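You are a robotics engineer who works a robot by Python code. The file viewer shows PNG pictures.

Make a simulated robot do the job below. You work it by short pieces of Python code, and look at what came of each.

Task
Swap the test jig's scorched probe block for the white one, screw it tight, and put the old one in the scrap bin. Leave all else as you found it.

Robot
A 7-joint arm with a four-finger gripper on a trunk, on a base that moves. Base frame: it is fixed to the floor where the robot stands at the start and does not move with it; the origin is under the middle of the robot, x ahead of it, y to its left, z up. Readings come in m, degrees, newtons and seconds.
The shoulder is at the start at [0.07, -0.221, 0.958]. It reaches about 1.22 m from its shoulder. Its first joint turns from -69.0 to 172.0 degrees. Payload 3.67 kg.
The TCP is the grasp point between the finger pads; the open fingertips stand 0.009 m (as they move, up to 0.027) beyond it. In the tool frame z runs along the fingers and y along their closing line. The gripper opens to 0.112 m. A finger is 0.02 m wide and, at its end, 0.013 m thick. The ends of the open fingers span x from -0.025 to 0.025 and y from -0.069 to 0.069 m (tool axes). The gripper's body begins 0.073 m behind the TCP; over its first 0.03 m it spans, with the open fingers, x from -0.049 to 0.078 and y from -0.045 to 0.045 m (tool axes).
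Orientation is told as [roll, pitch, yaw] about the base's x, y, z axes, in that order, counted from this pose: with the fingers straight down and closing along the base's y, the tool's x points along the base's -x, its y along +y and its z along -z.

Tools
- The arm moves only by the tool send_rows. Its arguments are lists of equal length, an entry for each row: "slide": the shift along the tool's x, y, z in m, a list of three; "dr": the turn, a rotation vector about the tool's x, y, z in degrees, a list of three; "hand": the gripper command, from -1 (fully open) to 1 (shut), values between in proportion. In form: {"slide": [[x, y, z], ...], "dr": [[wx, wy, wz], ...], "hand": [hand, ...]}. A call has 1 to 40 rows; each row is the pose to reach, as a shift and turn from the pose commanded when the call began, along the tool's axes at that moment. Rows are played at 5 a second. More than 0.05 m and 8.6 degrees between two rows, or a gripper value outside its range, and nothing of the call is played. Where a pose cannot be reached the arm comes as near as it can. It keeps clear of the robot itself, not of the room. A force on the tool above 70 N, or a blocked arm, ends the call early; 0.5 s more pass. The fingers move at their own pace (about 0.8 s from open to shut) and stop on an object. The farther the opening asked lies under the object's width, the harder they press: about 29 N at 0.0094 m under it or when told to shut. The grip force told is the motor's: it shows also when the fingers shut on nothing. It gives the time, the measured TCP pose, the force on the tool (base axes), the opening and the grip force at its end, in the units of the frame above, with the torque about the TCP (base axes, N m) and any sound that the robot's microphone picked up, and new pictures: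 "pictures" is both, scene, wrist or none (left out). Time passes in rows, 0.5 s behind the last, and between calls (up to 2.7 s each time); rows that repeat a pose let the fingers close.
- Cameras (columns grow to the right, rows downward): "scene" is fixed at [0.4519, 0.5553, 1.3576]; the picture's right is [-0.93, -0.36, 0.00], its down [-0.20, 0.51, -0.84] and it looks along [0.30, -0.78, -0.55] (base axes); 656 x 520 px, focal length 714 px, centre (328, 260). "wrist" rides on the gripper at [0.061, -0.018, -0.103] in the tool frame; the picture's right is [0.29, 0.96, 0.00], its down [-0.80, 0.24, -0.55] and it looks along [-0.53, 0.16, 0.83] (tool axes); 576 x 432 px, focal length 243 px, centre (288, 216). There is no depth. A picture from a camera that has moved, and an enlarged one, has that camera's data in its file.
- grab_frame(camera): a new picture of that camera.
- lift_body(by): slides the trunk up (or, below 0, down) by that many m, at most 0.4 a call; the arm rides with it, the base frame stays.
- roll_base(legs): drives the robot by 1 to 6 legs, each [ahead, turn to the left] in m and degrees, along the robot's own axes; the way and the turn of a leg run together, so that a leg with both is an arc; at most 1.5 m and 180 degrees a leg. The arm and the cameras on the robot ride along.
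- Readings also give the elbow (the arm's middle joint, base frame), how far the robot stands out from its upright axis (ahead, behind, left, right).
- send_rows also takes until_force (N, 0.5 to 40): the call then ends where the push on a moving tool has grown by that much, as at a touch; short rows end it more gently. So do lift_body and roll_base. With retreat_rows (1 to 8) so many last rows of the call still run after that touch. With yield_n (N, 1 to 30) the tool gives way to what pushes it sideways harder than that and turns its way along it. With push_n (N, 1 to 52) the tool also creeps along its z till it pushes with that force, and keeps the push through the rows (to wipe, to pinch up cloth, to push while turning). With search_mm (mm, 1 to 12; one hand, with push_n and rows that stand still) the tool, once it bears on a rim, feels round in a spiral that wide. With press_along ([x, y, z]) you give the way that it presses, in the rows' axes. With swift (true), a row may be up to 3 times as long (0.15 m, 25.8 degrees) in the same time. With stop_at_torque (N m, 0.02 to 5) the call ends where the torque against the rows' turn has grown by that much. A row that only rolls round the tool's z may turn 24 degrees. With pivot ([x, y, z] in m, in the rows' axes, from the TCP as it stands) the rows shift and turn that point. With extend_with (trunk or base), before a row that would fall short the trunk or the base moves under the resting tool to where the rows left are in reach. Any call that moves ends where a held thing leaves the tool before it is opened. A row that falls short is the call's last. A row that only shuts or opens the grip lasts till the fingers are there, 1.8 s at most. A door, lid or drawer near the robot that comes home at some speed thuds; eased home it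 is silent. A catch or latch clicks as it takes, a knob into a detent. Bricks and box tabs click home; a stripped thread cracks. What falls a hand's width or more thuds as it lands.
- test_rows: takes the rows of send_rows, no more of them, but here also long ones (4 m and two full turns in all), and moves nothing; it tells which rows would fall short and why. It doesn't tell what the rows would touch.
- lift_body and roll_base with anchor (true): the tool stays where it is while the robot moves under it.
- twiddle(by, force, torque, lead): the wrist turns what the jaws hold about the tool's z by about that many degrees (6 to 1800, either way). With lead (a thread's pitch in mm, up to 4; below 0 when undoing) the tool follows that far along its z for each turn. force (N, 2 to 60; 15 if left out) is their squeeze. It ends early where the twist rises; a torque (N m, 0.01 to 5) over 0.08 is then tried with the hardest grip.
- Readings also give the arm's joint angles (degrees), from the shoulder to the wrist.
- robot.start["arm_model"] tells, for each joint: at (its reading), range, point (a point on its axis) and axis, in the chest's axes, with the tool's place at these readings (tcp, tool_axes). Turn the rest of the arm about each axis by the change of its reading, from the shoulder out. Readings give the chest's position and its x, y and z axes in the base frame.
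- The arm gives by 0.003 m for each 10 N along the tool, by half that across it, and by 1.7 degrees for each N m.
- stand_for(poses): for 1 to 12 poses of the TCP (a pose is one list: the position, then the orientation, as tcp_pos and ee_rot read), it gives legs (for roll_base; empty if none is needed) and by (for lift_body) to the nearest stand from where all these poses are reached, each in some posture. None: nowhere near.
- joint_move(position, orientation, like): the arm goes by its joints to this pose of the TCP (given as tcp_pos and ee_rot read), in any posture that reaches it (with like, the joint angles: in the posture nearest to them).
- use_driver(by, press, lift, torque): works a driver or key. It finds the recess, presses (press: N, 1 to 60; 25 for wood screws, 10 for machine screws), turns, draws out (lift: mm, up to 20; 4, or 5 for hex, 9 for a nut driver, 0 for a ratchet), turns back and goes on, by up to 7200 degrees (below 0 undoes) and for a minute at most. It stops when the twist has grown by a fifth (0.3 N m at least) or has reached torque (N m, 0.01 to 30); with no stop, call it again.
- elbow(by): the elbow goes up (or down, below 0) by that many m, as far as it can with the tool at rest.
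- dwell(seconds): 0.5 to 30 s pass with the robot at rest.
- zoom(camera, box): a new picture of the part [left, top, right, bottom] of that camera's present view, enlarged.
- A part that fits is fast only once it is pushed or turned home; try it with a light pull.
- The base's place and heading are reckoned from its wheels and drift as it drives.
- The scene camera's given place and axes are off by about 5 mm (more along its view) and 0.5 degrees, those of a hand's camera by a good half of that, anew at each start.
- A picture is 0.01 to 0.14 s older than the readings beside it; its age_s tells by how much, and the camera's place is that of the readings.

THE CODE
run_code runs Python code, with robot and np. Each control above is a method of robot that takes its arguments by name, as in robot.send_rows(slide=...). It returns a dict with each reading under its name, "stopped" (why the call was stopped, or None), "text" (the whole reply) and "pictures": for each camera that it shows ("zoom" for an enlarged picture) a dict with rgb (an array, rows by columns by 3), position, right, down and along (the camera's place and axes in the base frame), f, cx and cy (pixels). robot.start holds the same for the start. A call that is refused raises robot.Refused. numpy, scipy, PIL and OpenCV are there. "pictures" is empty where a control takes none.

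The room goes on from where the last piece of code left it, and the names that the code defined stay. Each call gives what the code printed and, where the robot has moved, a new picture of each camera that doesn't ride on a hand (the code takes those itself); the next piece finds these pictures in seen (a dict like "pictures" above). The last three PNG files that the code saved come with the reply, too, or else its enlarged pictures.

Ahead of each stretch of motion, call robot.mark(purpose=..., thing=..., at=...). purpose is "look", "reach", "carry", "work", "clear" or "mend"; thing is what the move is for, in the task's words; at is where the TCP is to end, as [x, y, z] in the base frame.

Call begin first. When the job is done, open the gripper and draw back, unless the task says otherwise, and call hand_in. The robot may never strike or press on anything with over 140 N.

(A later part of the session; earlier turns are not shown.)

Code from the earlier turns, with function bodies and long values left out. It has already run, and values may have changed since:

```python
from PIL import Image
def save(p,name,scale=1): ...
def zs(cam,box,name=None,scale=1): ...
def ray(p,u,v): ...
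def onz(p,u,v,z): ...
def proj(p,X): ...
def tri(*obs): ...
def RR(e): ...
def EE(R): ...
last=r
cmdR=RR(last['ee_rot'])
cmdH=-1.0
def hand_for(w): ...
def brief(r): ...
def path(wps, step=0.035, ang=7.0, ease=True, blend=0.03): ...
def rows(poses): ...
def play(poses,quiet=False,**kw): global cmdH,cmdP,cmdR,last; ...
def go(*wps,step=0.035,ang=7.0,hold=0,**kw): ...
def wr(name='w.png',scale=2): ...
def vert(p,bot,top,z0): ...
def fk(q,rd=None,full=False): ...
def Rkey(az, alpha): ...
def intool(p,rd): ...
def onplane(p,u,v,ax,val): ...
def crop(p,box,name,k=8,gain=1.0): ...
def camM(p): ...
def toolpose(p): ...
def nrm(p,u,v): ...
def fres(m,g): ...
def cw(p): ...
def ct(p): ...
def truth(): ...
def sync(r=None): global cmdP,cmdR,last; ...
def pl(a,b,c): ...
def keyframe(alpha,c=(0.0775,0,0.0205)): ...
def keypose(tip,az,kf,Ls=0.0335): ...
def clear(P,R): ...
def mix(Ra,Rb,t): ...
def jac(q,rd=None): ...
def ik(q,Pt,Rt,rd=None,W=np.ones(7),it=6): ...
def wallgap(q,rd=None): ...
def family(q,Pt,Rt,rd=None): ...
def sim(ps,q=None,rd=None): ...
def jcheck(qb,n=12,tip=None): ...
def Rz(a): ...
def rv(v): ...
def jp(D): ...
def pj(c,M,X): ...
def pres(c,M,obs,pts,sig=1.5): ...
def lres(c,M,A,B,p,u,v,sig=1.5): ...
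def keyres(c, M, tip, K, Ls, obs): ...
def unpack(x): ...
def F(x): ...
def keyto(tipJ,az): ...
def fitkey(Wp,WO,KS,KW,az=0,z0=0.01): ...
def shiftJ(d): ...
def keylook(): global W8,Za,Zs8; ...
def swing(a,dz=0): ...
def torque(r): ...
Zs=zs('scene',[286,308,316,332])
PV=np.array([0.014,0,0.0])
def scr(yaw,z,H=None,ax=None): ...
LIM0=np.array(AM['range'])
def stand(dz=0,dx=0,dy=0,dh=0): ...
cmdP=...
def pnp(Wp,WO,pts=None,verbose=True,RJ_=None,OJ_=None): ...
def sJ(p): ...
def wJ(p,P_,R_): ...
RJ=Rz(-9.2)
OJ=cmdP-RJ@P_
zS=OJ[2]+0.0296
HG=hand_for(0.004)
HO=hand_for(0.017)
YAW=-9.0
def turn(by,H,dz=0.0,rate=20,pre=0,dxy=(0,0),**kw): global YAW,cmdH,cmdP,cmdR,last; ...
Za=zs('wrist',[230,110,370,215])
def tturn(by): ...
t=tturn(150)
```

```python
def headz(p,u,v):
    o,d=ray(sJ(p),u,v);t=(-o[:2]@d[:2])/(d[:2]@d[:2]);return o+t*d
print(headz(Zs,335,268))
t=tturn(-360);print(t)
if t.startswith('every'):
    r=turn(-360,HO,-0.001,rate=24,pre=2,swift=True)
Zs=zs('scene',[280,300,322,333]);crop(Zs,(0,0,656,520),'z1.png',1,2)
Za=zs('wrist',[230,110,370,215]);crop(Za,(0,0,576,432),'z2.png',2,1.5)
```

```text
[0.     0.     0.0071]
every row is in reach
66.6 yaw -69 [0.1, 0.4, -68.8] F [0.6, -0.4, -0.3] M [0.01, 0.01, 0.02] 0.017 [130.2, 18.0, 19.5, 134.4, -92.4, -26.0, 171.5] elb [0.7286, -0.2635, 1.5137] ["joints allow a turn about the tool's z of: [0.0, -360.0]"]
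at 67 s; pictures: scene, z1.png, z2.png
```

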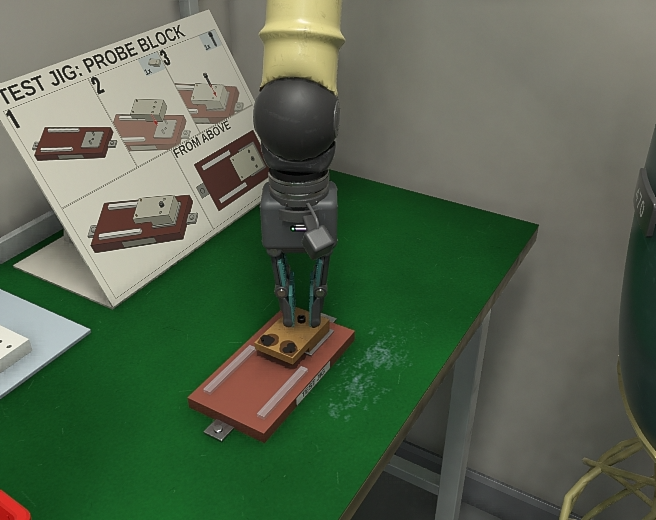

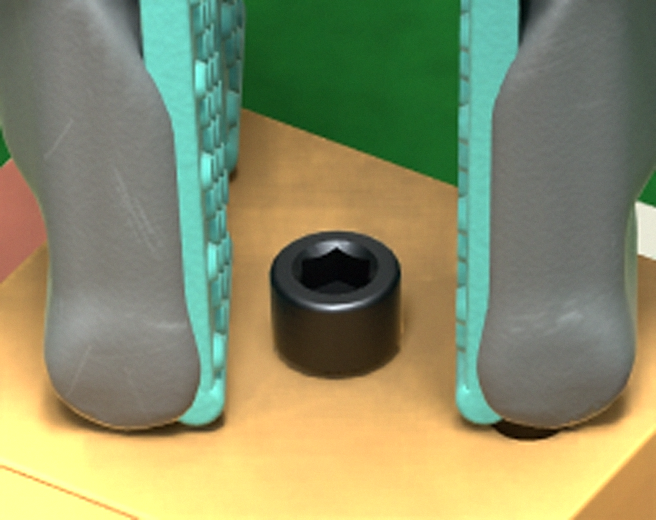

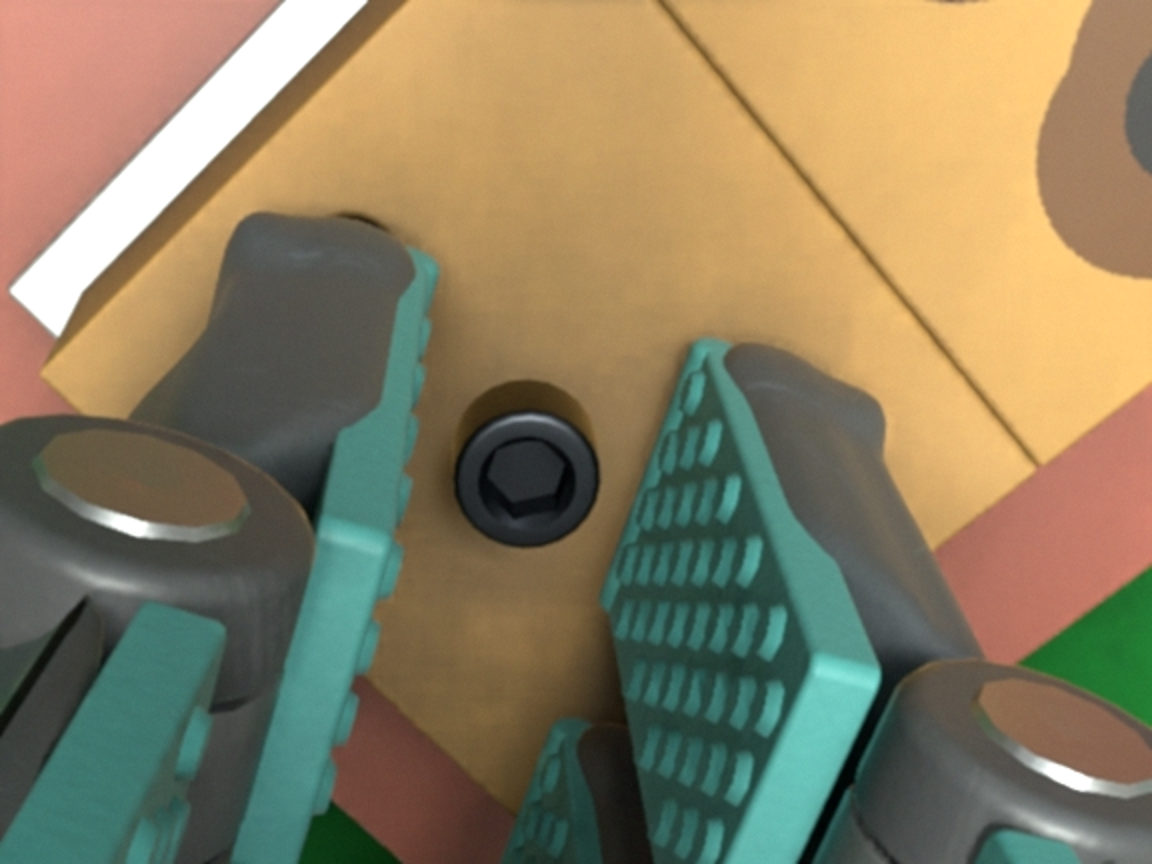

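```python
def simturn(by,q=None,P=None,R=None,rd=None,dz=0):
    P=cmdP if P is None else P;R=cmdR if R is None else R;c=P+R@PV;n=int(np.ceil(abs(by)/10))
    ps=[(c+[0,0,dz*(k+1)/n]-R@Rz(-by*(k+1)/n)@PV,R@Rz(-by*(k+1)/n),0) for k in range(n)]
    return sim(ps,q,rd),ps[-1]
LIM=LIM0.copy()
for st in (360,300):
    q=last['joint angles'];P,R=cmdP,cmdR
    for k in range(8):
        s_,(P,R,_)=simturn((360 if k==0 else st)*(1 if k%2==0 else -1),q,P,R);q=s_['q'];print(st,s_['q'],s_['wall'],s_['err'])
for q in family(last['joint angles'],cmdP,cmdR): print(np.round(q),fk(q,full=True)[2][3])
```

```text
360 [ 136.  -13.    3.  134.  -98.    7. -172.] 0.221 0.05
360 [136.  -7.   6. 134.  53.  -2.  36.] 0.416 0.0002
360 [ 136.  -12.    3.  134.  -99.    6. -171.] 0.417 0.0002
360 [136.  -8.   5. 134.  54.  -2.  34.] 0.416 0.0002
360 [ 136.  -12.    3.  134.  -99.    6. -171.] 0.417 0.0002
360 [136.  -8.   5. 134.  54.  -2.  34.] 0.416 0.0002
360 [ 136.  -12.    3.  134.  -99.    6. -171.] 0.417 0.0002
360 [136.  -8.   5. 134.  54.  -2.  34.] 0.416 0.0002
300 [ 136.  -13.    3.  134.  -98.    7. -172.] 0.221 0.05
300 [136.  -8.   6. 133.  23.  -3.   6.] 0.419 0.0002
300 [ 136.  -12.    3.  134.  -99.    6. -171.] 0.419 0.0002
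300 [136.  -8.   6. 133.  25.  -3.   5.] 0.42 0.0002
300 [ 136.  -12.    3.  134.  -99.    6. -171.] 0.42 0.0002
300 [136.  -8.   6. 133.  25.  -3.   5.] 0.42 0.0002
300 [ 136.  -12.    3.  134.  -99.    6. -171.] 0.42 0.0002
300 [136.  -8.   6. 133.  25.  -3.   5.] 0.42 0.0002
[136.  -8.   5. 134.  65.  -3.  23.] [ 0.6701 -0.0424  1.5642]
[136.  -8.   5. 134.  60.  -2.  29.] [ 0.6715 -0.0462  1.5643]
[136.  -8.   5. 134.  54.  -2.  35.] [ 0.6724 -0.049   1.5644]
[136.  -7.   6. 134.  48.  -2.  40.] [ 0.6732 -0.0511  1.5645]
[136.  -7.   6. 134.  43.  -1.  46.] [ 0.6738 -0.0528  1.5645]
[136.  -7.   6. 134.  37.  -1.  51.] [ 0.6743 -0.0543  1.5645]
[136.  -7.   6. 134.  31.  -1.  57.] [ 0.6747 -0.0555  1.5646]
[136.  -7.   6. 134.  26.  -1.  63.] [ 0.6751 -0.0566  1.5646]
[136.  -7.   6. 134.  20.  -1.  68.] [ 0.6755 -0.0575  1.5646]
[136.  -6.   6. 134.  14.  -1.  74.] [ 0.6758 -0.0585  1.5646]
[136.  -6.   6. 134.   9.  -1.  80.] [ 0.6761 -0.0593  1.5646]
[136.  -6.   6. 134.   3.  -1.  85.] [ 0.6764 -0.0602  1.5646]
[136.  -6.   6. 134.  -3.  -1.  91.] [ 0.6767 -0.061   1.5646]
[136.  -6.   6. 134.  -8.  -1.  96.] [ 0.677  -0.0619  1.5646]
[136.  -6.   6. 134. -14.  -1. 102.] [ 0.6772 -0.0627  1.5646]
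[136.  -6.   6. 134. -20.  -1. 108.] [ 0.6776 -0.0637  1.5646]
[136.  -6.   6. 134. -25.  -1. 113.] [ 0.6779 -0.0646  1.5646]
[136.  -6.   7. 134. -31.  -1. 119.] [ 0.6783 -0.0658  1.5646]
[136.  -5.   7. 134. -37.  -1. 125.] [ 0.6787 -0.067   1.5645]
[136.  -5.   7. 134. -42.  -1. 130.] [ 0.6792 -0.0684  1.5645]
[136.  -5.   7. 134. -48.  -2. 136.] [ 0.6798 -0.0701  1.5645]
[136.  -5.   7. 134. -54.  -2. 141.] [ 0.6805 -0.0722  1.5644]
[135.  -4.   7. 134. -60.  -2. 147.] [ 0.6814 -0.075   1.5643]
[135.  -4.   7. 134. -65.  -3. 153.] [ 0.6827 -0.0789  1.5642]
[135.  -3.   8. 134. -71.  -3. 158.] [ 0.6847 -0.0848  1.5639]
[135.  -2.   8. 134. -77.  -5. 163.] [ 0.6879 -0.0949  1.5632]
[135.   0.   9. 134. -82.  -7. 168.] [ 0.6937 -0.1134  1.5613]
[134.   4.  11. 134. -86. -11. 170.] [ 0.7024 -0.1431  1.5565]
[133.   8.  14. 134. -89. -16. 172.] [ 0.7127 -0.1815  1.5471]
[132.  13.  17. 134. -90. -21. 172.] [ 0.722  -0.2213  1.5336]
[130.  18.  20. 134. -92. -26. 171.] [ 0.7297 -0.26    1.5163]
[128.  22.  23. 134. -93. -32. 171.] [ 0.7358 -0.297   1.4956]
[126.  27.  26. 134. -94. -37. 170.] [ 0.7401 -0.3316  1.4721]
[124.  31.  30. 134. -96. -42. 170.] [ 0.7427 -0.3634  1.4463]
[121.  35.  34. 134. -97. -47. 169.] [ 0.7436 -0.3921  1.4187]
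[118.  38.  38. 134. -98. -51. 168.] [ 0.7431 -0.4176  1.3901]
[114.  41.  43. 134. -99. -56. 167.] [ 0.7412 -0.4398  1.361 ]
[ 110.   44.   47.  134. -100.  -60.  167.] [ 0.7383 -0.4587  1.3319]
[ 106.   47.   52.  134. -101.  -64.  166.] [ 0.7345 -0.4746  1.3033]
[ 102.   49.   57.  134. -102.  -68.  165.] [ 0.7299 -0.4878  1.2755]
[  97.   50.   62.  134. -102.  -71.  164.] [ 0.7248 -0.4985  1.2485]
[  93.   52.   68.  134. -103.  -74.  163.] [ 0.7192 -0.5071  1.2223]
[  88.   53.   73.  134. -104.  -78.  163.] [ 0.7133 -0.5139  1.1969]
[  83.   54.   78.  134. -105.  -81.  162.] [ 0.707  -0.519   1.1722]
[  78.   54.   84.  134. -106.  -84.  161.] [ 0.7003 -0.5225  1.1479]
[  73.   54.   89.  134. -107.  -87.  160.] [ 0.6932 -0.5247  1.1239]
[  68.   54.   95.  134. -108.  -90.  159.] [ 0.6857 -0.5256  1.1   ]
[  64.   54.  100.  134. -109.  -93.  158.] [ 0.6777 -0.5251  1.0761]
[  59.   53.  105.  134. -110.  -95.  157.] [ 0.6691 -0.5232  1.0519]
[  54.   52.  111.  134. -111.  -99.  156.] [ 0.6599 -0.5197  1.0273]
[  49.   51.  116.  134. -113. -102.  155.] [ 0.6499 -0.5146  1.0022]
[  45.   49.  121.  134. -114. -105.  153.] [ 0.6391 -0.5076  0.9765]
[  41.   47.  126.  134. -116. -108.  152.] [ 0.6274 -0.4984  0.9504]
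[  37.   45.  131.  134. -118. -112.  150.] [ 0.6148 -0.4868  0.924 ]
at 67 s; pictures: none, as the robot has not moved
```

```python
def ok(r): return (not r['stopped']) and r['elbow'][1]>-0.25 and np.linalg.norm(r['ft_force'])<15
r=turn(340,HG,0.00095,rate=20,pre=2,swift=True)
for k in range(2):
    if not ok(r): break
    r=turn(-300,HO,0,rate=24,pre=1,swift=True)
    if not ok(r): break
    r=turn(300,HG,0.00083,rate=20,pre=1,swift=True)
Zs=zs('scene',[280,300,322,333]);crop(Zs,(0,0,656,520),'z1.png',1,2)
Za=zs('wrist',[230,110,370,215]);crop(Za,(0,0,576,432),'z2.png',2,1.5)
```

```text
71.3 yaw 271 [-0.3, 0.3, -88.5] F [1.2, -2.1, -1.8] M [-0.05, 0.01, -0.02] 0.0086 [135.9, -8.0, 4.9, 134.9, -103.3, 2.7, -148.6] elb [0.672, -0.0434, 1.5663] ["joints allow a turn about the tool's z of: [360.0, -80.0]"]
75.0 yaw -29 [0.3, 0.1, -29.1] F [0.2, 0.2, -0.5] M [0.0, 0.01, -0.03] 0.0171 [130.8, 15.4, 18.6, 133.3, -89.9, -23.6, 130.4] elb [0.7275, -0.2412, 1.5257] ["joints allow a turn about the tool's z of: [200.0, -300.0]"]
79.2 yaw 271 [0.2, 0.2, -88.7] F [0.6, -0.6, 4.1] M [0.02, -0.04, -0.04] 0.0085 [136.1, -6.7, 5.6, 135.2, -104.9, 1.1, -147.4] elb [0.6737, -0.0587, 1.569] ["joints allow a turn about the tool's z of: [360.0, -80.0]"]
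82.9 yaw -29 [0.5, 0.1, -29.3] F [-0.2, -0.4, 0.3] M [-0.01, -0.04, -0.02] 0.0172 [132.1, 12.4, 16.6, 133.5, -88.3, -20.1, 130.0] elb [0.7209, -0.2157, 1.5361] ["joints allow a turn about the tool's z of: [200.0, -300.0]"]
87.0 yaw 271 [-0.2, 0.3, -88.9] F [1.7, -0.1, 0.7] M [0.04, -0.01, -0.03] 0.0089 [136.2, -7.6, 5.1, 135.0, -106.9, 2.4, -144.9] elb [0.6714, -0.0466, 1.568] ["joints allow a turn about the tool's z of: [360.0, -80.0]"]
at 87 s; pictures: scene, z1.png, z2.png
```

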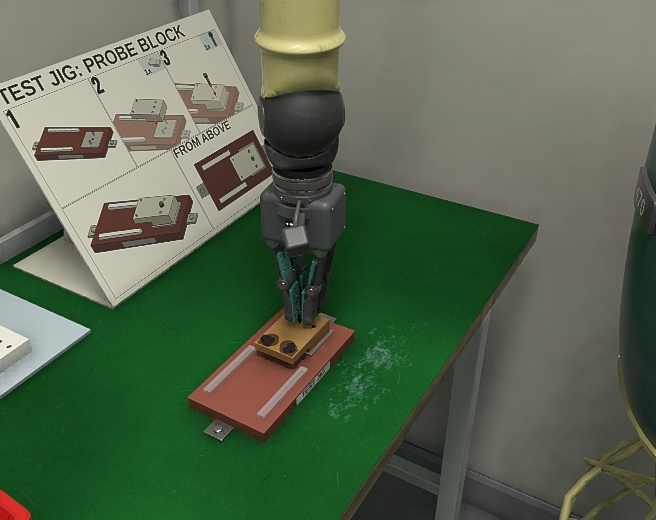

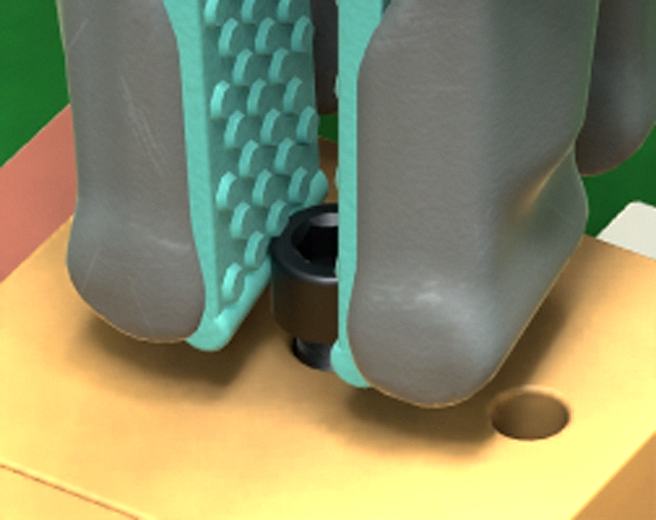

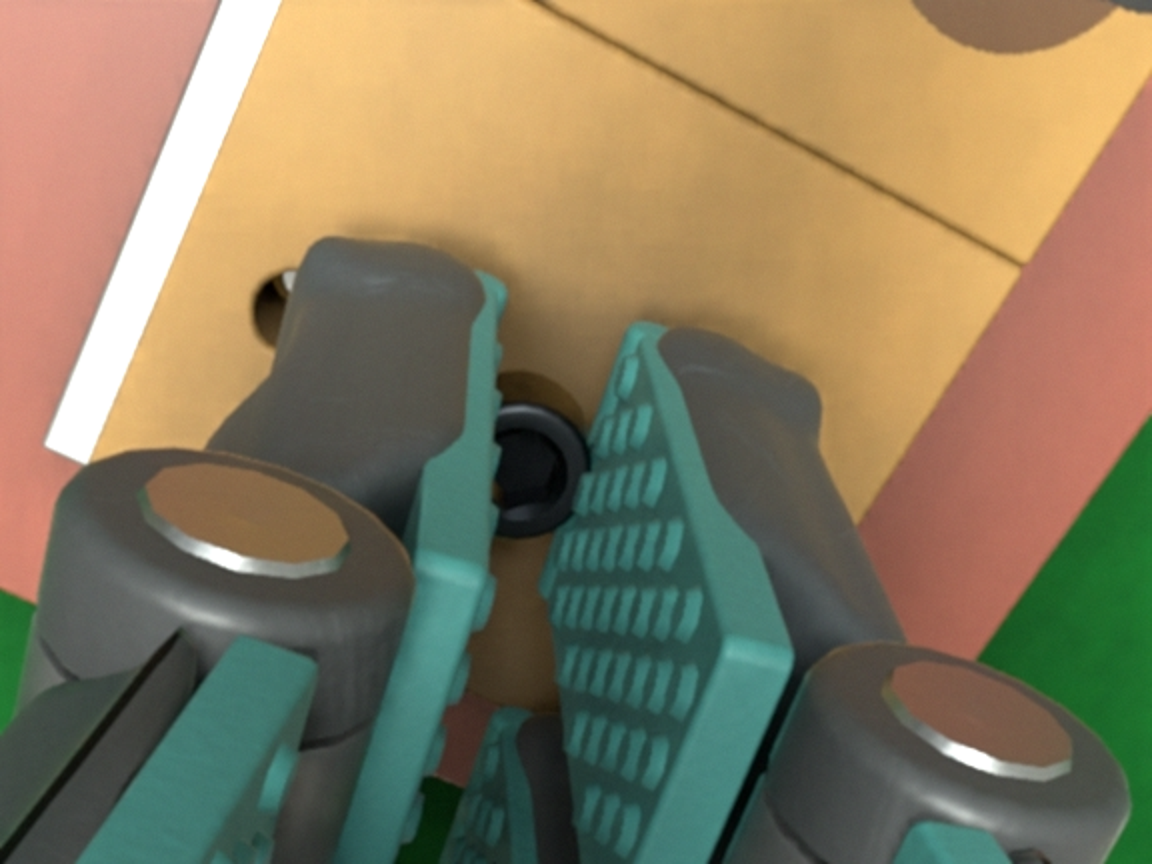

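```python
def ok(r): return (not r['stopped']) and r['elbow'][1]>-0.3 and np.linalg.norm(r['ft_force'])<15
ims=[];rise=3.7
for k in range(5):
    r=turn(-300,HO,-0.0015 if k==0 else -0.002,rate=24,pre=1,swift=True)
    if not ok(r): break
    r=turn(300,HG,0.00283,rate=20,pre=1,swift=True);rise+=0.83
    Zs=zs('scene',[280,300,322,333]);ims.append(np.asarray(Zs['rgb'])[80:420,200:460])
    if not ok(r) or r['ft_force'][2]>-2.0: break
print(rise)
Image.fromarray(np.clip(np.hstack(ims)*2.0,0,255).astype(np.uint8)).save('z1.png')
Za=zs('wrist',[230,110,370,215]);crop(Za,(0,0,576,432),'z2.png',2,1.5)
```

```text
90.8 yaw -29 [0.5, 0.1, -28.8] F [-0.4, 0.8, -0.2] M [0.02, 0.01, 0.02] 0.0172 [132.1, 11.9, 16.4, 133.4, -88.1, -19.6, 129.8] elb [0.7212, -0.2107, 1.538] ["joints allow a turn about the tool's z of: [200.0, -300.0]"]
95.8 yaw 271 [-0.2, 0.2, -89.0] F [0.0, -1.9, -0.5] M [-0.1, 0.01, 0.0] 0.0098 [136.4, -9.0, 4.6, 135.0, -102.8, 3.5, -148.4] elb [0.6672, -0.0371, 1.5673] ["joints allow a turn about the tool's z of: [120.0, -80.0]"]
4.53
at 96 s; pictures: scene, z1.png, z2.png
```

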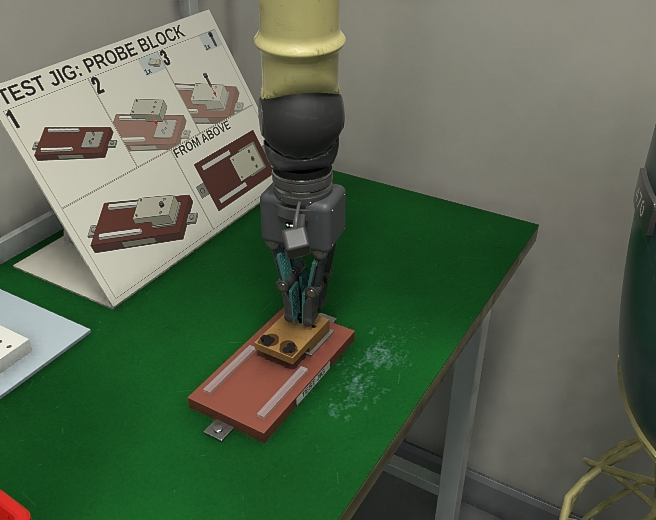

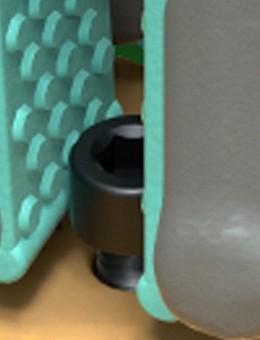

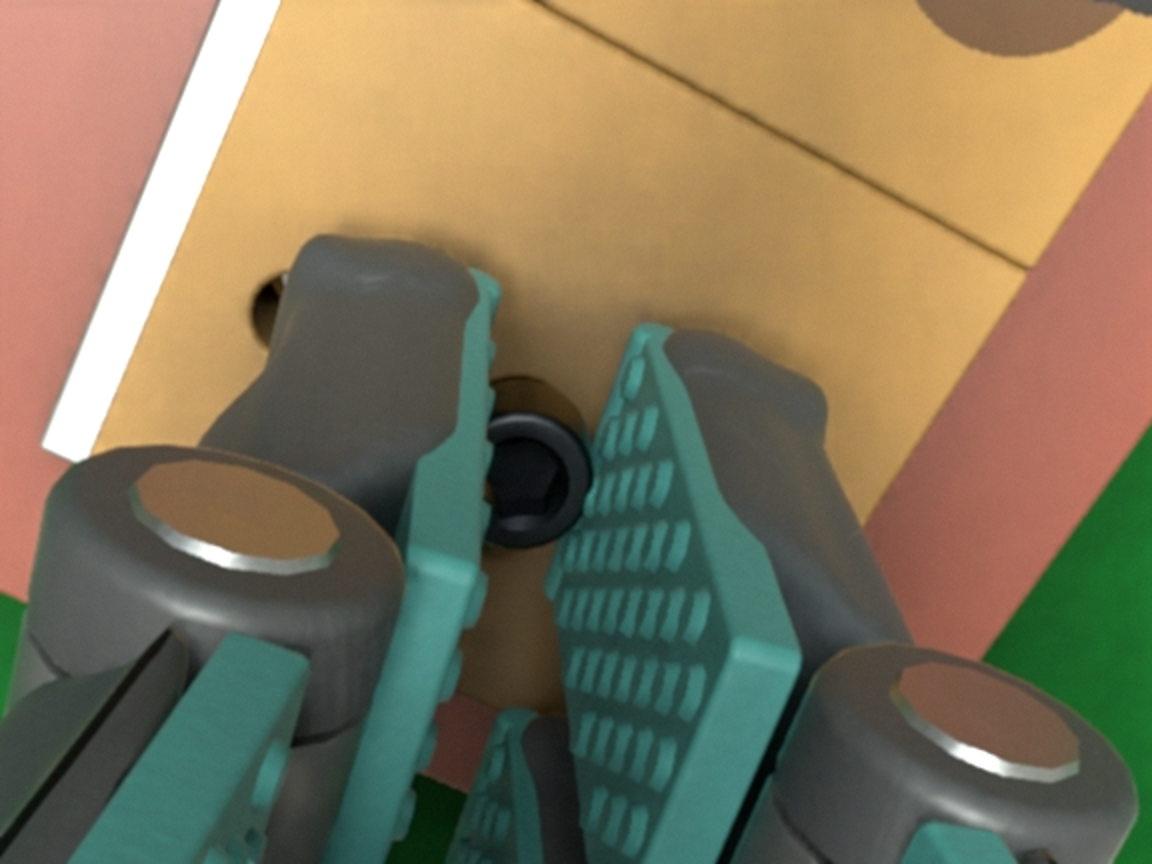

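```python
def strokes(n):
    global rise
    for k in range(n):
        r=turn(-300,HO,-0.002,rate=24,pre=1,swift=True)
        if not ok(r): break
        r=turn(300,HG,0.00283,rate=20,pre=1,swift=True);rise+=0.83
        Zs=zs('scene',[280,300,322,333]);ims.append(np.asarray(Zs['rgb'])[80:420,200:460])
        if not ok(r): break
    print(rise)
    Image.fromarray(np.clip(np.hstack(ims[-5:])*2.0,0,255).astype(np.uint8)).save('z1.png')
    Za=zs('wrist',[230,110,370,215]);crop(Za,(0,0,576,432),'z2.png',1,1.5)
strokes(3)
```

```text
99.4 yaw -29 [0.2, 0.1, -29.1] F [0.7, -0.5, 0.4] M [-0.02, 0.01, 0.01] 0.0168 [135.9, -7.7, 5.5, 133.4, 47.0, -2.6, 1.8] elb [0.6719, -0.0474, 1.5661] ["joints allow a turn about the tool's z of: [70.0, -300.0]"]
103.5 yaw 271 [0.0, 0.3, -88.6] F [-0.2, 0.5, -0.2] M [-0.04, -0.01, -0.01] 0.0096 [136.4, -7.8, 5.1, 135.2, -104.7, 2.5, -147.2] elb [0.6707, -0.0428, 1.5691] ["joints allow a turn about the tool's z of: [120.0, -80.0]"]
107.1 yaw -29 [0.2, -0.3, -29.0] F [0.2, -0.4, 0.6] M [-0.01, 0.03, -0.03] 0.0166 [136.0, -7.8, 5.6, 133.5, 46.0, -2.4, 2.9] elb [0.6703, -0.0495, 1.5653] ["joints allow a turn about the tool's z of: [80.0, -300.0]"]
111.1 yaw 271 [0.0, 0.3, -89.0] F [0.0, -0.4, -0.5] M [-0.03, -0.02, 0.03] 0.0094 [136.4, -8.1, 4.9, 135.1, -104.3, 2.8, -147.3] elb [0.6676, -0.0445, 1.5681] ["joints allow a turn about the tool's z of: [90.0, -80.0]"]
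114.8 yaw -29 [0.2, 0.0, -29.1] F [0.2, -0.6, 0.3] M [0.02, 0.02, 0.02] 0.0171 [136.1, -7.7, 5.5, 133.4, 42.6, -2.6, 6.3] elb [0.6693, -0.0464, 1.5678] ["joints allow a turn about the tool's z of: [80.0, -300.0]"]
119.2 yaw 271 [0.0, 0.1, -88.7] F [-0.6, 0.1, 0.2] M [0.01, 0.0, 0.01] 0.0094 [136.6, -8.0, 5.1, 135.1, -108.8, 2.6, -142.8] elb [0.6665, -0.0479, 1.5724] ["joints allow a turn about the tool's z of: [60.0, -80.0]"]
7.0200000000000005
at 119 s; pictures: scene, z1.png, z2.png
```

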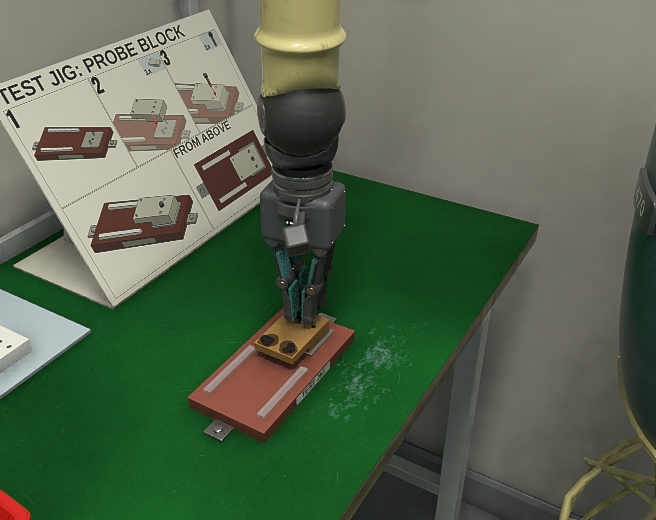

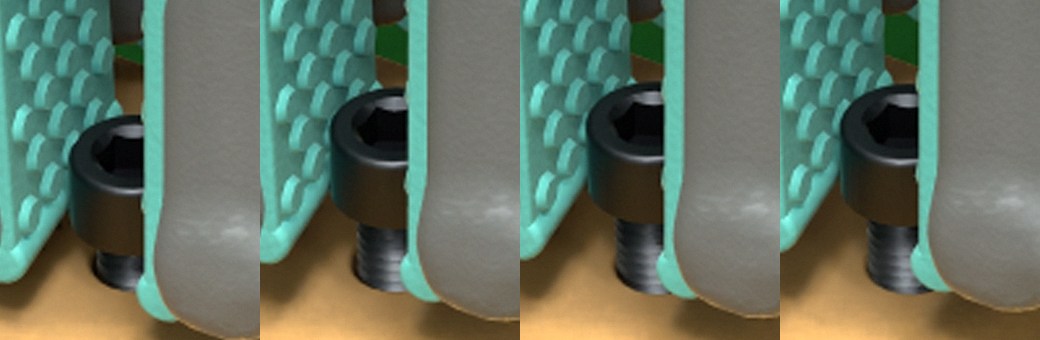

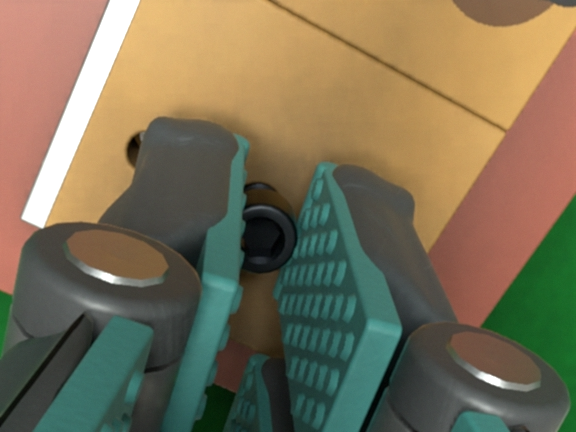

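```python
def J(p): return OJ+RJ@np.array(p)
LIM=LIM0+np.array([5,-5])
Rb=RR([0,0,260.8]);Rw=RR([0,0,81])
ASIDE=np.array([0.125,0.15,0])
w1=[(cmdP+[0,0,-0.002],None,None),(cmdP+[0,0,-0.002],None,hand_for(0.03)),(J([0,0.005,0.034]),Rb,hand_for(0.072)),(J([0,0.005,0.011]),Rb,None)]
w2=[(J([0,0.005,0.05]),Rb,None),(J(ASIDE+[0,0.005,0.03]),Rb,None),(J(ASIDE+[0,0.005,-0.007]),Rb,None)]
w3=[(J(ASIDE+[0,0.005,0.06]),Rb,None),([0.95,0.12,0.92],RR([0,0,171]),None),([1.034,0.12,0.89],Rw,None)]
ps=path(w1+w2+w3,0.04,12);q=last['joint angles']
for i,(P,R,H) in enumerate(ps):
    q,e=ik(q,P,R)
    if i%2==0: print(np.round(q),round(wallgap(q),2),round(e,4),P,round(clear(P,R)[0],2))
print(len(ps),robot.test_rows(**rows(ps))['text'])
```

```text
[ 137.  -10.    5.  135. -107.    4. -140.] 0.44 0.0 [ 0.7151 -0.041   0.8683] 0.23
[ 137.  -14.    5.  134. -103.    6. -134.] 0.46 0.0 [ 0.7155 -0.0276  0.8662] 0.24
[ 138.  -18.    5.  127. -132.   13. -102.] 0.49 0.0 [0.7618 0.0126 0.8782] 0.2
[ 134.  -18.    7.  117. -154.   17.  -78.] 0.5 0.0001 [0.8217 0.0647 0.8701] 0.17
[ 129.  -18.    6.  109. -159.   19.  -72.] 0.51 0.0126 [0.8629 0.1005 0.8395] 0.15
[ 135.  -18.    7.  110. -159.   23.  -72.] 0.5 0.0128 [0.8631 0.1005 0.8945] 0.17
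[ 134.  -18.    5.  107. -159.   26.  -48.] 0.5 0.0163 [0.8864 0.1057 0.9013] 0.16
[ 133.  -18.    4.  104. -159.   29.  -25.] 0.5 0.0197 [0.9096 0.1109 0.9081] 0.15
[ 133.  -18.    3.  101. -159.   31.   -1.] 0.5 0.0231 [0.9328 0.1161 0.915 ] 0.14
[ 131.  -18.    2.   97. -159.   34.   23.] 0.5 0.0251 [0.9558 0.12   0.9179] 0.13
[ 129.  -18.    0.   94. -159.   35.   46.] 0.51 0.0236 [0.9781 0.12   0.91  ] 0.11
[ 126.  -18.   -1.   90. -159.   37.   70.] 0.51 0.0217 [1.0005 0.12   0.902 ] 0.09
[ 124.  -18.   -3.   86. -159.   39.   94.] 0.51 0.0192 [1.0228 0.12   0.894 ] 0.08
[ 123.  -18.   -4.   84. -159.   40.  106.] 0.51 0.0178 [1.034 0.12  0.89 ] 0.07
27 would fall short: row 11, 12, 13, 14, 15, 16, 17, 18, 19, 20, 21, 22, 23, 24, 25, 26, 27 (row 11: the arm would meet the robot's body; short by 0.007 m and 0.0 degrees; another posture of the arm reaches the last pose; with extend_with the robot looks for a place from which the rows are in reach)
at 119 s; pictures: scene
```

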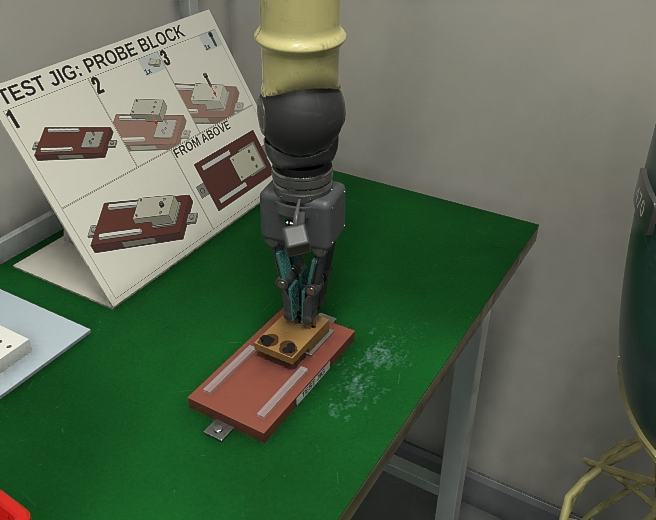

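```python
robot.mark(purpose='reach',thing='scorched probe block',at=list(J([0,0.005,0.011])))
play([(cmdP+[0,0,-0.002],cmdR,HG),(cmdP+[0,0,-0.002],cmdR,hand_for(0.025))],quiet=True)
r=turn(80.8-271,hand_for(0.07),0.0,rate=24,swift=True)
Rb=RR([0,0,80.8])
w1=[(J([0,0.005,0.028]),Rb,None),(J([0,0.005,0.011]),Rb,None)]
w2=[(J([0,0.005,0.05]),Rb,None),(J(ASIDE+[0,0.005,0.03]),Rb,None),(J(ASIDE+[0,0.005,-0.007]),Rb,None)]
w3=[(J(ASIDE+[0,0.005,0.06]),Rb,None),([1.034,0.12,0.89],Rw,None),([1.034,0.12,0.835],Rw,None)]
ps=path(w1+w2+w3,0.04,12);print(sim(ps),robot.test_rows(**rows(ps))['text'])
W12=wr(None);Za=zs('wrist',[170,30,450,240],'z1.png',2)
Zf=zs('scene',[240,275,360,370],'z2.png',1.5)
```

```text
122.3 yaw 81 [-0.2, -0.3, 80.8] F [-0.1, -0.7, -0.3] M [-0.01, -0.03, -0.02] 0.0698 [132.3, 9.1, 18.0, 133.8, -88.2, -19.0, 23.5] elb [0.7169, -0.1838, 1.5419] ["joints allow a turn about the tool's z of: [300.0, -190.0]"]
{'q': array([109.,  12.,  37.,  81., -56., -49., -23.]), 'wall': 0.278, 'margin': array([ 31.,  27., 104.,   5.,  68.,  59., 142.]), 'err': np.float64(0.0001), 'card': np.float64(0.061), 'dq': np.float64(10.5)} every row is in reach
at 122 s; pictures: scene, z1.png, z2.png
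```

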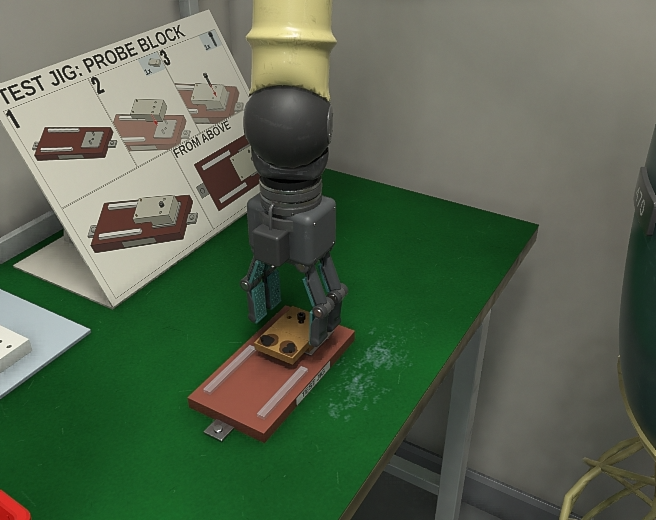

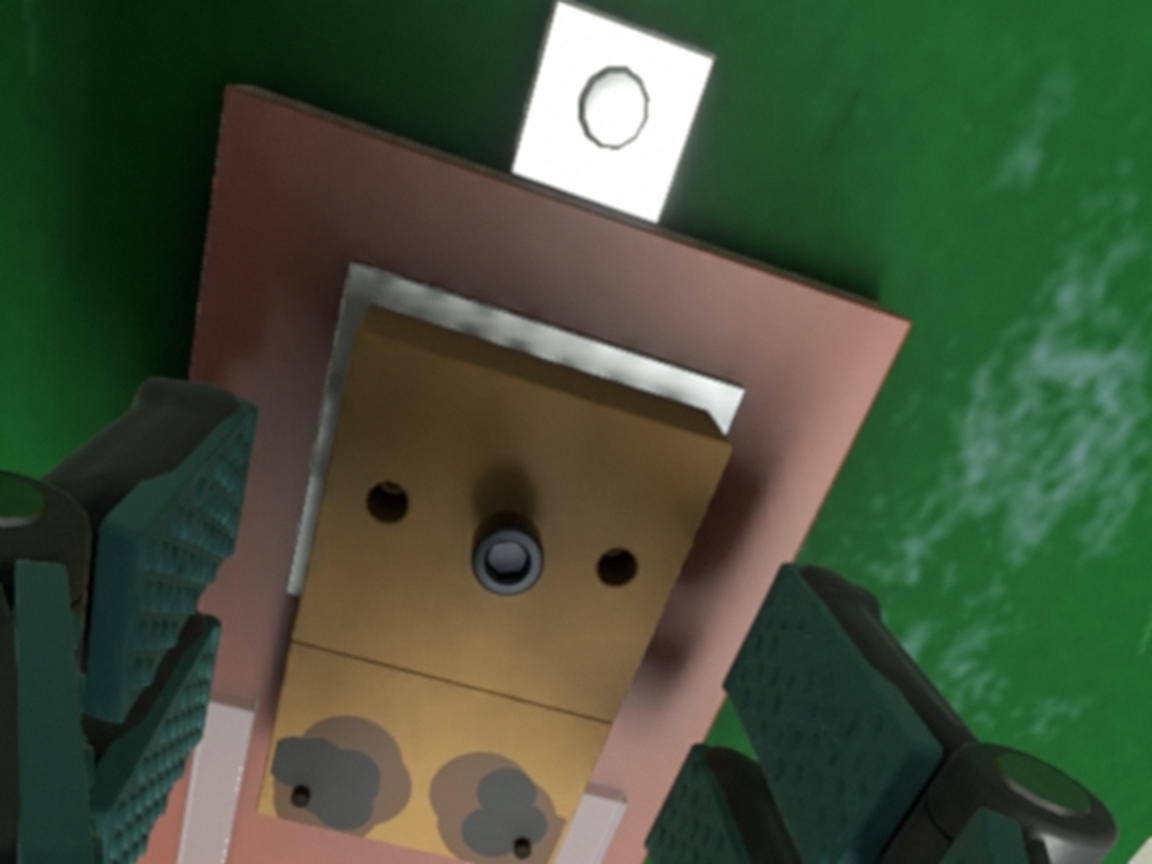

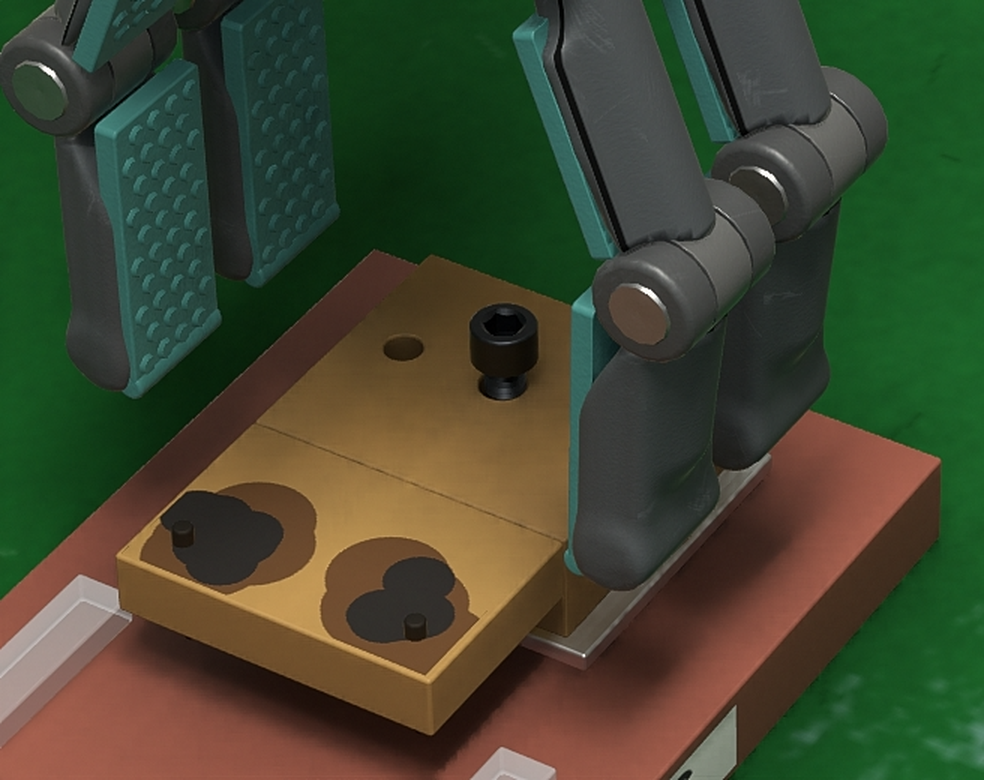

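```python
print('screw top',headz(Zf,503.5/1.5,325/1.5))
P_,R_=pnp(W12,[(Za,'Jnb',912,323),(Za,'Jfb',226,89),(Za,'Hn',617,566),(Za,'Hf',388,501),(Za,'Bnb',733,447),(Za,'Bfs',291,641),(Za,'Bns',611,723),(Za,'Bff',257,812),(Za,'Pf',300,798),(Za,'Pn',522,850)])
print(cmdP-RJ@P_-OJ)
OJ=cmdP-RJ@P_
Rb=cmdR@R_.T@RR([0,0,90]);print(EE(Rb))
go((J([0,0.008,0.026]),Rb,None),(J([0,0.008,0.012]),Rb,hand_for(0.064)),step=0.012,quiet=True)
r=play([(cmdP,cmdR,hand_for(0.035))]*2)
W13=wr(None);Z13=zs('wrist',[170,30,470,290],'z1.png',2)
robot.mark(purpose='work',thing='scorched probe block off its pins',at=list(cmdP+[0,0,0.025]))
PB_OLD=(cmdP.copy(),cmdR.copy())
r=go((cmdP+[0,0,0.025],None,None),step=0.004,until_force=25)
Zf=zs('scene',[240,275,360,370],'z2.png',2)
Za=zs('wrist',[170,30,470,290],'z3.png',2)
```

```text
screw top [0.     0.     0.0107]
cost 3.8 shift [-0.0001  0.0009  0.0007] [ 0.2755 -0.0699 -0.1042] tool in J [-0.0001  0.0133  0.0347] [-0.3473 -0.4451 89.8054]
[ 0.0002  0.0007 -0.0009]
[ 0.3489  0.4439 80.9973]
{'time_s': 124.5, 'tcp_pos': [0.7167, -0.0267, 0.8449], 'ee_rot': [0.0, 0.2, 81.0], 'ft_force': [0.0, 0.6, 0.1], 'wrist_torque': [-0.01, 0.0, -0.01], 'opening': 0.0518, 'grip_force': 28.6, 'joint angles': [129.7, 8.3, 16.8, 133.0, -93.4, -18.4, 27.7], 'stopped': None}
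  > mean force: [-0.08, -0.13, 0.14]
  > joints allow a turn about the tool's z of: [150.0, -270.0]
  > stops so far: 1
{'time_s': 126.7, 'tcp_pos': [0.7162, -0.0253, 0.8709], 'ee_rot': [0.0, 0.2, 81.0], 'ft_force': [0.8, -0.2, -0.2], 'wrist_torque': [0.01, 0.02, 0.02], 'opening': 0.0518, 'grip_force': 28.4, 'joint angles': [132.7, 9.4, 17.7, 133.9, -86.1, -19.6, 20.9], 'stopped': None}
  > joints allow a turn about the tool's z of: [300.0, -190.0]
  > stops so far: 1
at 127 s; pictures: scene, z1.png, z2.png, z3.png
```

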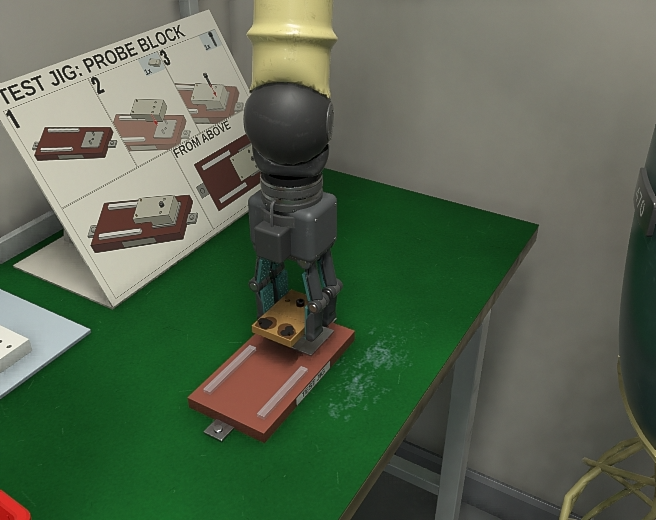

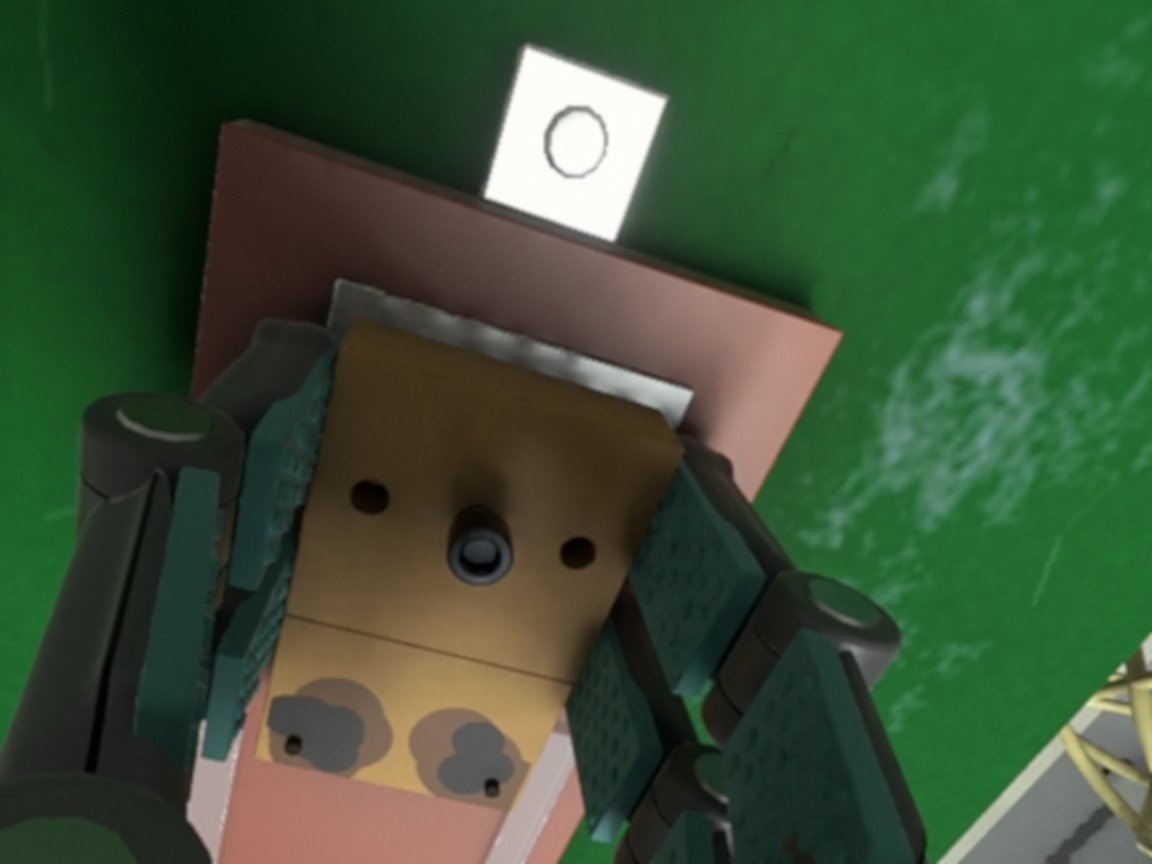

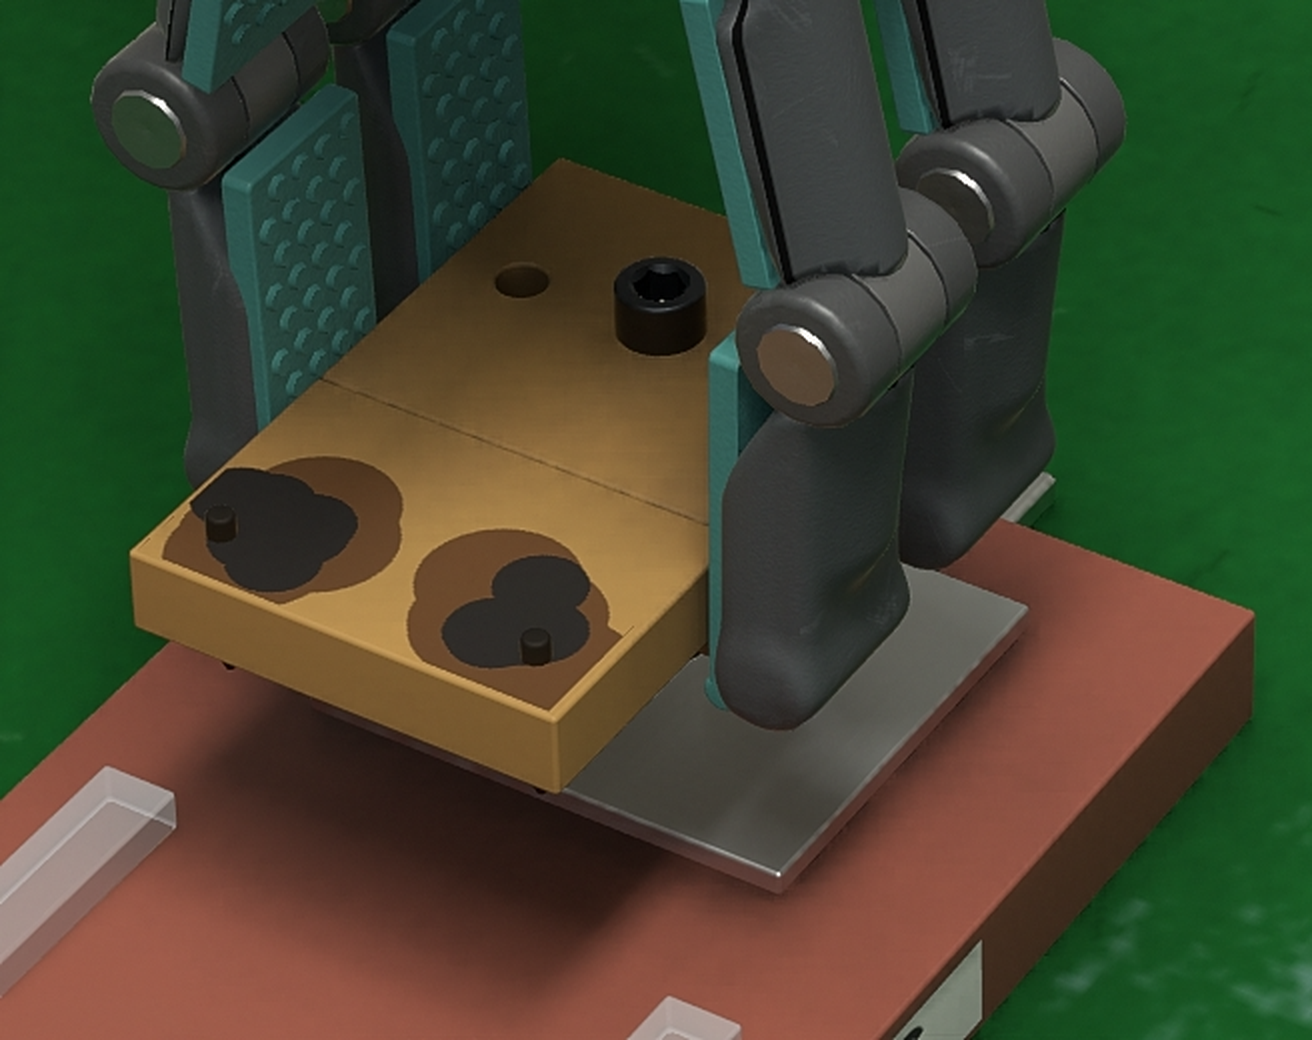

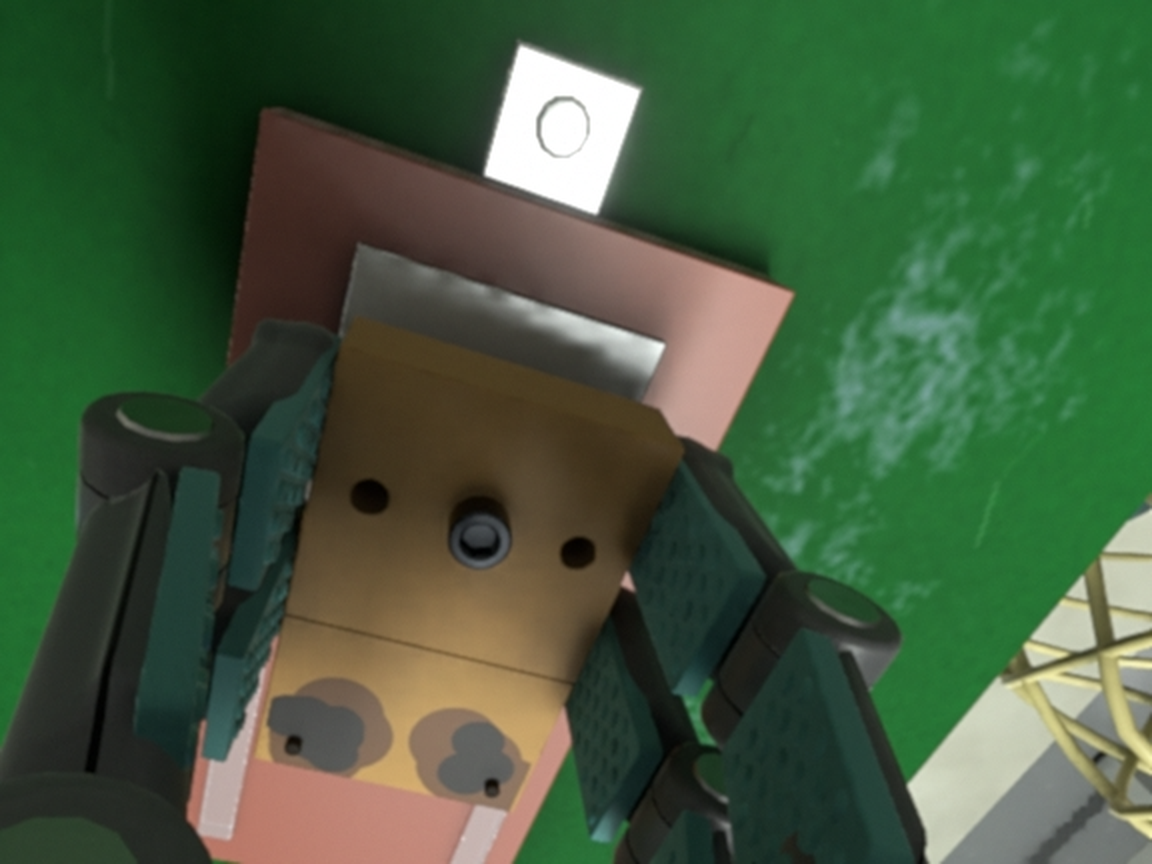

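```python
PA=J(ASIDE+[0,0.008,-0.006])
robot.mark(purpose='carry',thing='scorched probe block, with the screw',at=list(PA))
ps=path([(cmdP+[0.005,0.005,0.012],None,None),(PA+[-0.015,-0.015,0.045],None,None),(PA+[0,0,0.022],None,None),(PA+[0,0,0.010],None,None)],0.03);s_=sim(ps);print(s_)
assert s_['wall']>0.15
play(ps,quiet=True)
r=go((PA+[0,0,-0.006],None,None),step=0.003,until_force=3)
print(RJ.T@(cmdP-OJ))
Zf=zs('scene',[60,320,200,431],'z1.png',1.5)
Zp=zs('scene',[255,305,345,376],'z2.png',2)
```

```text
{'q': array([119.,  10.,  31., 107., -64., -36.,  -2.]), 'wall': 0.27, 'margin': array([ 32.,  28., 110.,   6.,  77.,  73., 150.]), 'err': np.float64(0.0001), 'card': np.float64(0.141), 'dq': np.float64(3.9)}
{'time_s': 130.9, 'tcp_pos': [0.8623, 0.1036, 0.8269], 'ee_rot': [0.3, 0.3, 81.0], 'ft_force': [0.8, -0.7, 0.2], 'wrist_torque': [-0.05, -0.03, 0.0], 'opening': 0.0518, 'grip_force': 28.4, 'joint angles': [118.0, 9.5, 30.6, 107.2, -65.4, -34.6, -1.9], 'stopped': "stopped in row 7: the force on the tool changed by as much as was asked; the commanded pose now lies on the row's line, as far along as the tool got"}
  > joints allow a turn about the tool's z of: [210.0, -170.0]
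  > stops so far: 1
  > stopped in row 7: the force on the tool changed by as much as was asked; the commanded pose now lies on the row's line, as far along as the tool got
[ 0.1251  0.1552 -0.0072]
at 131 s; pictures: scene, z1.png, z2.png
```

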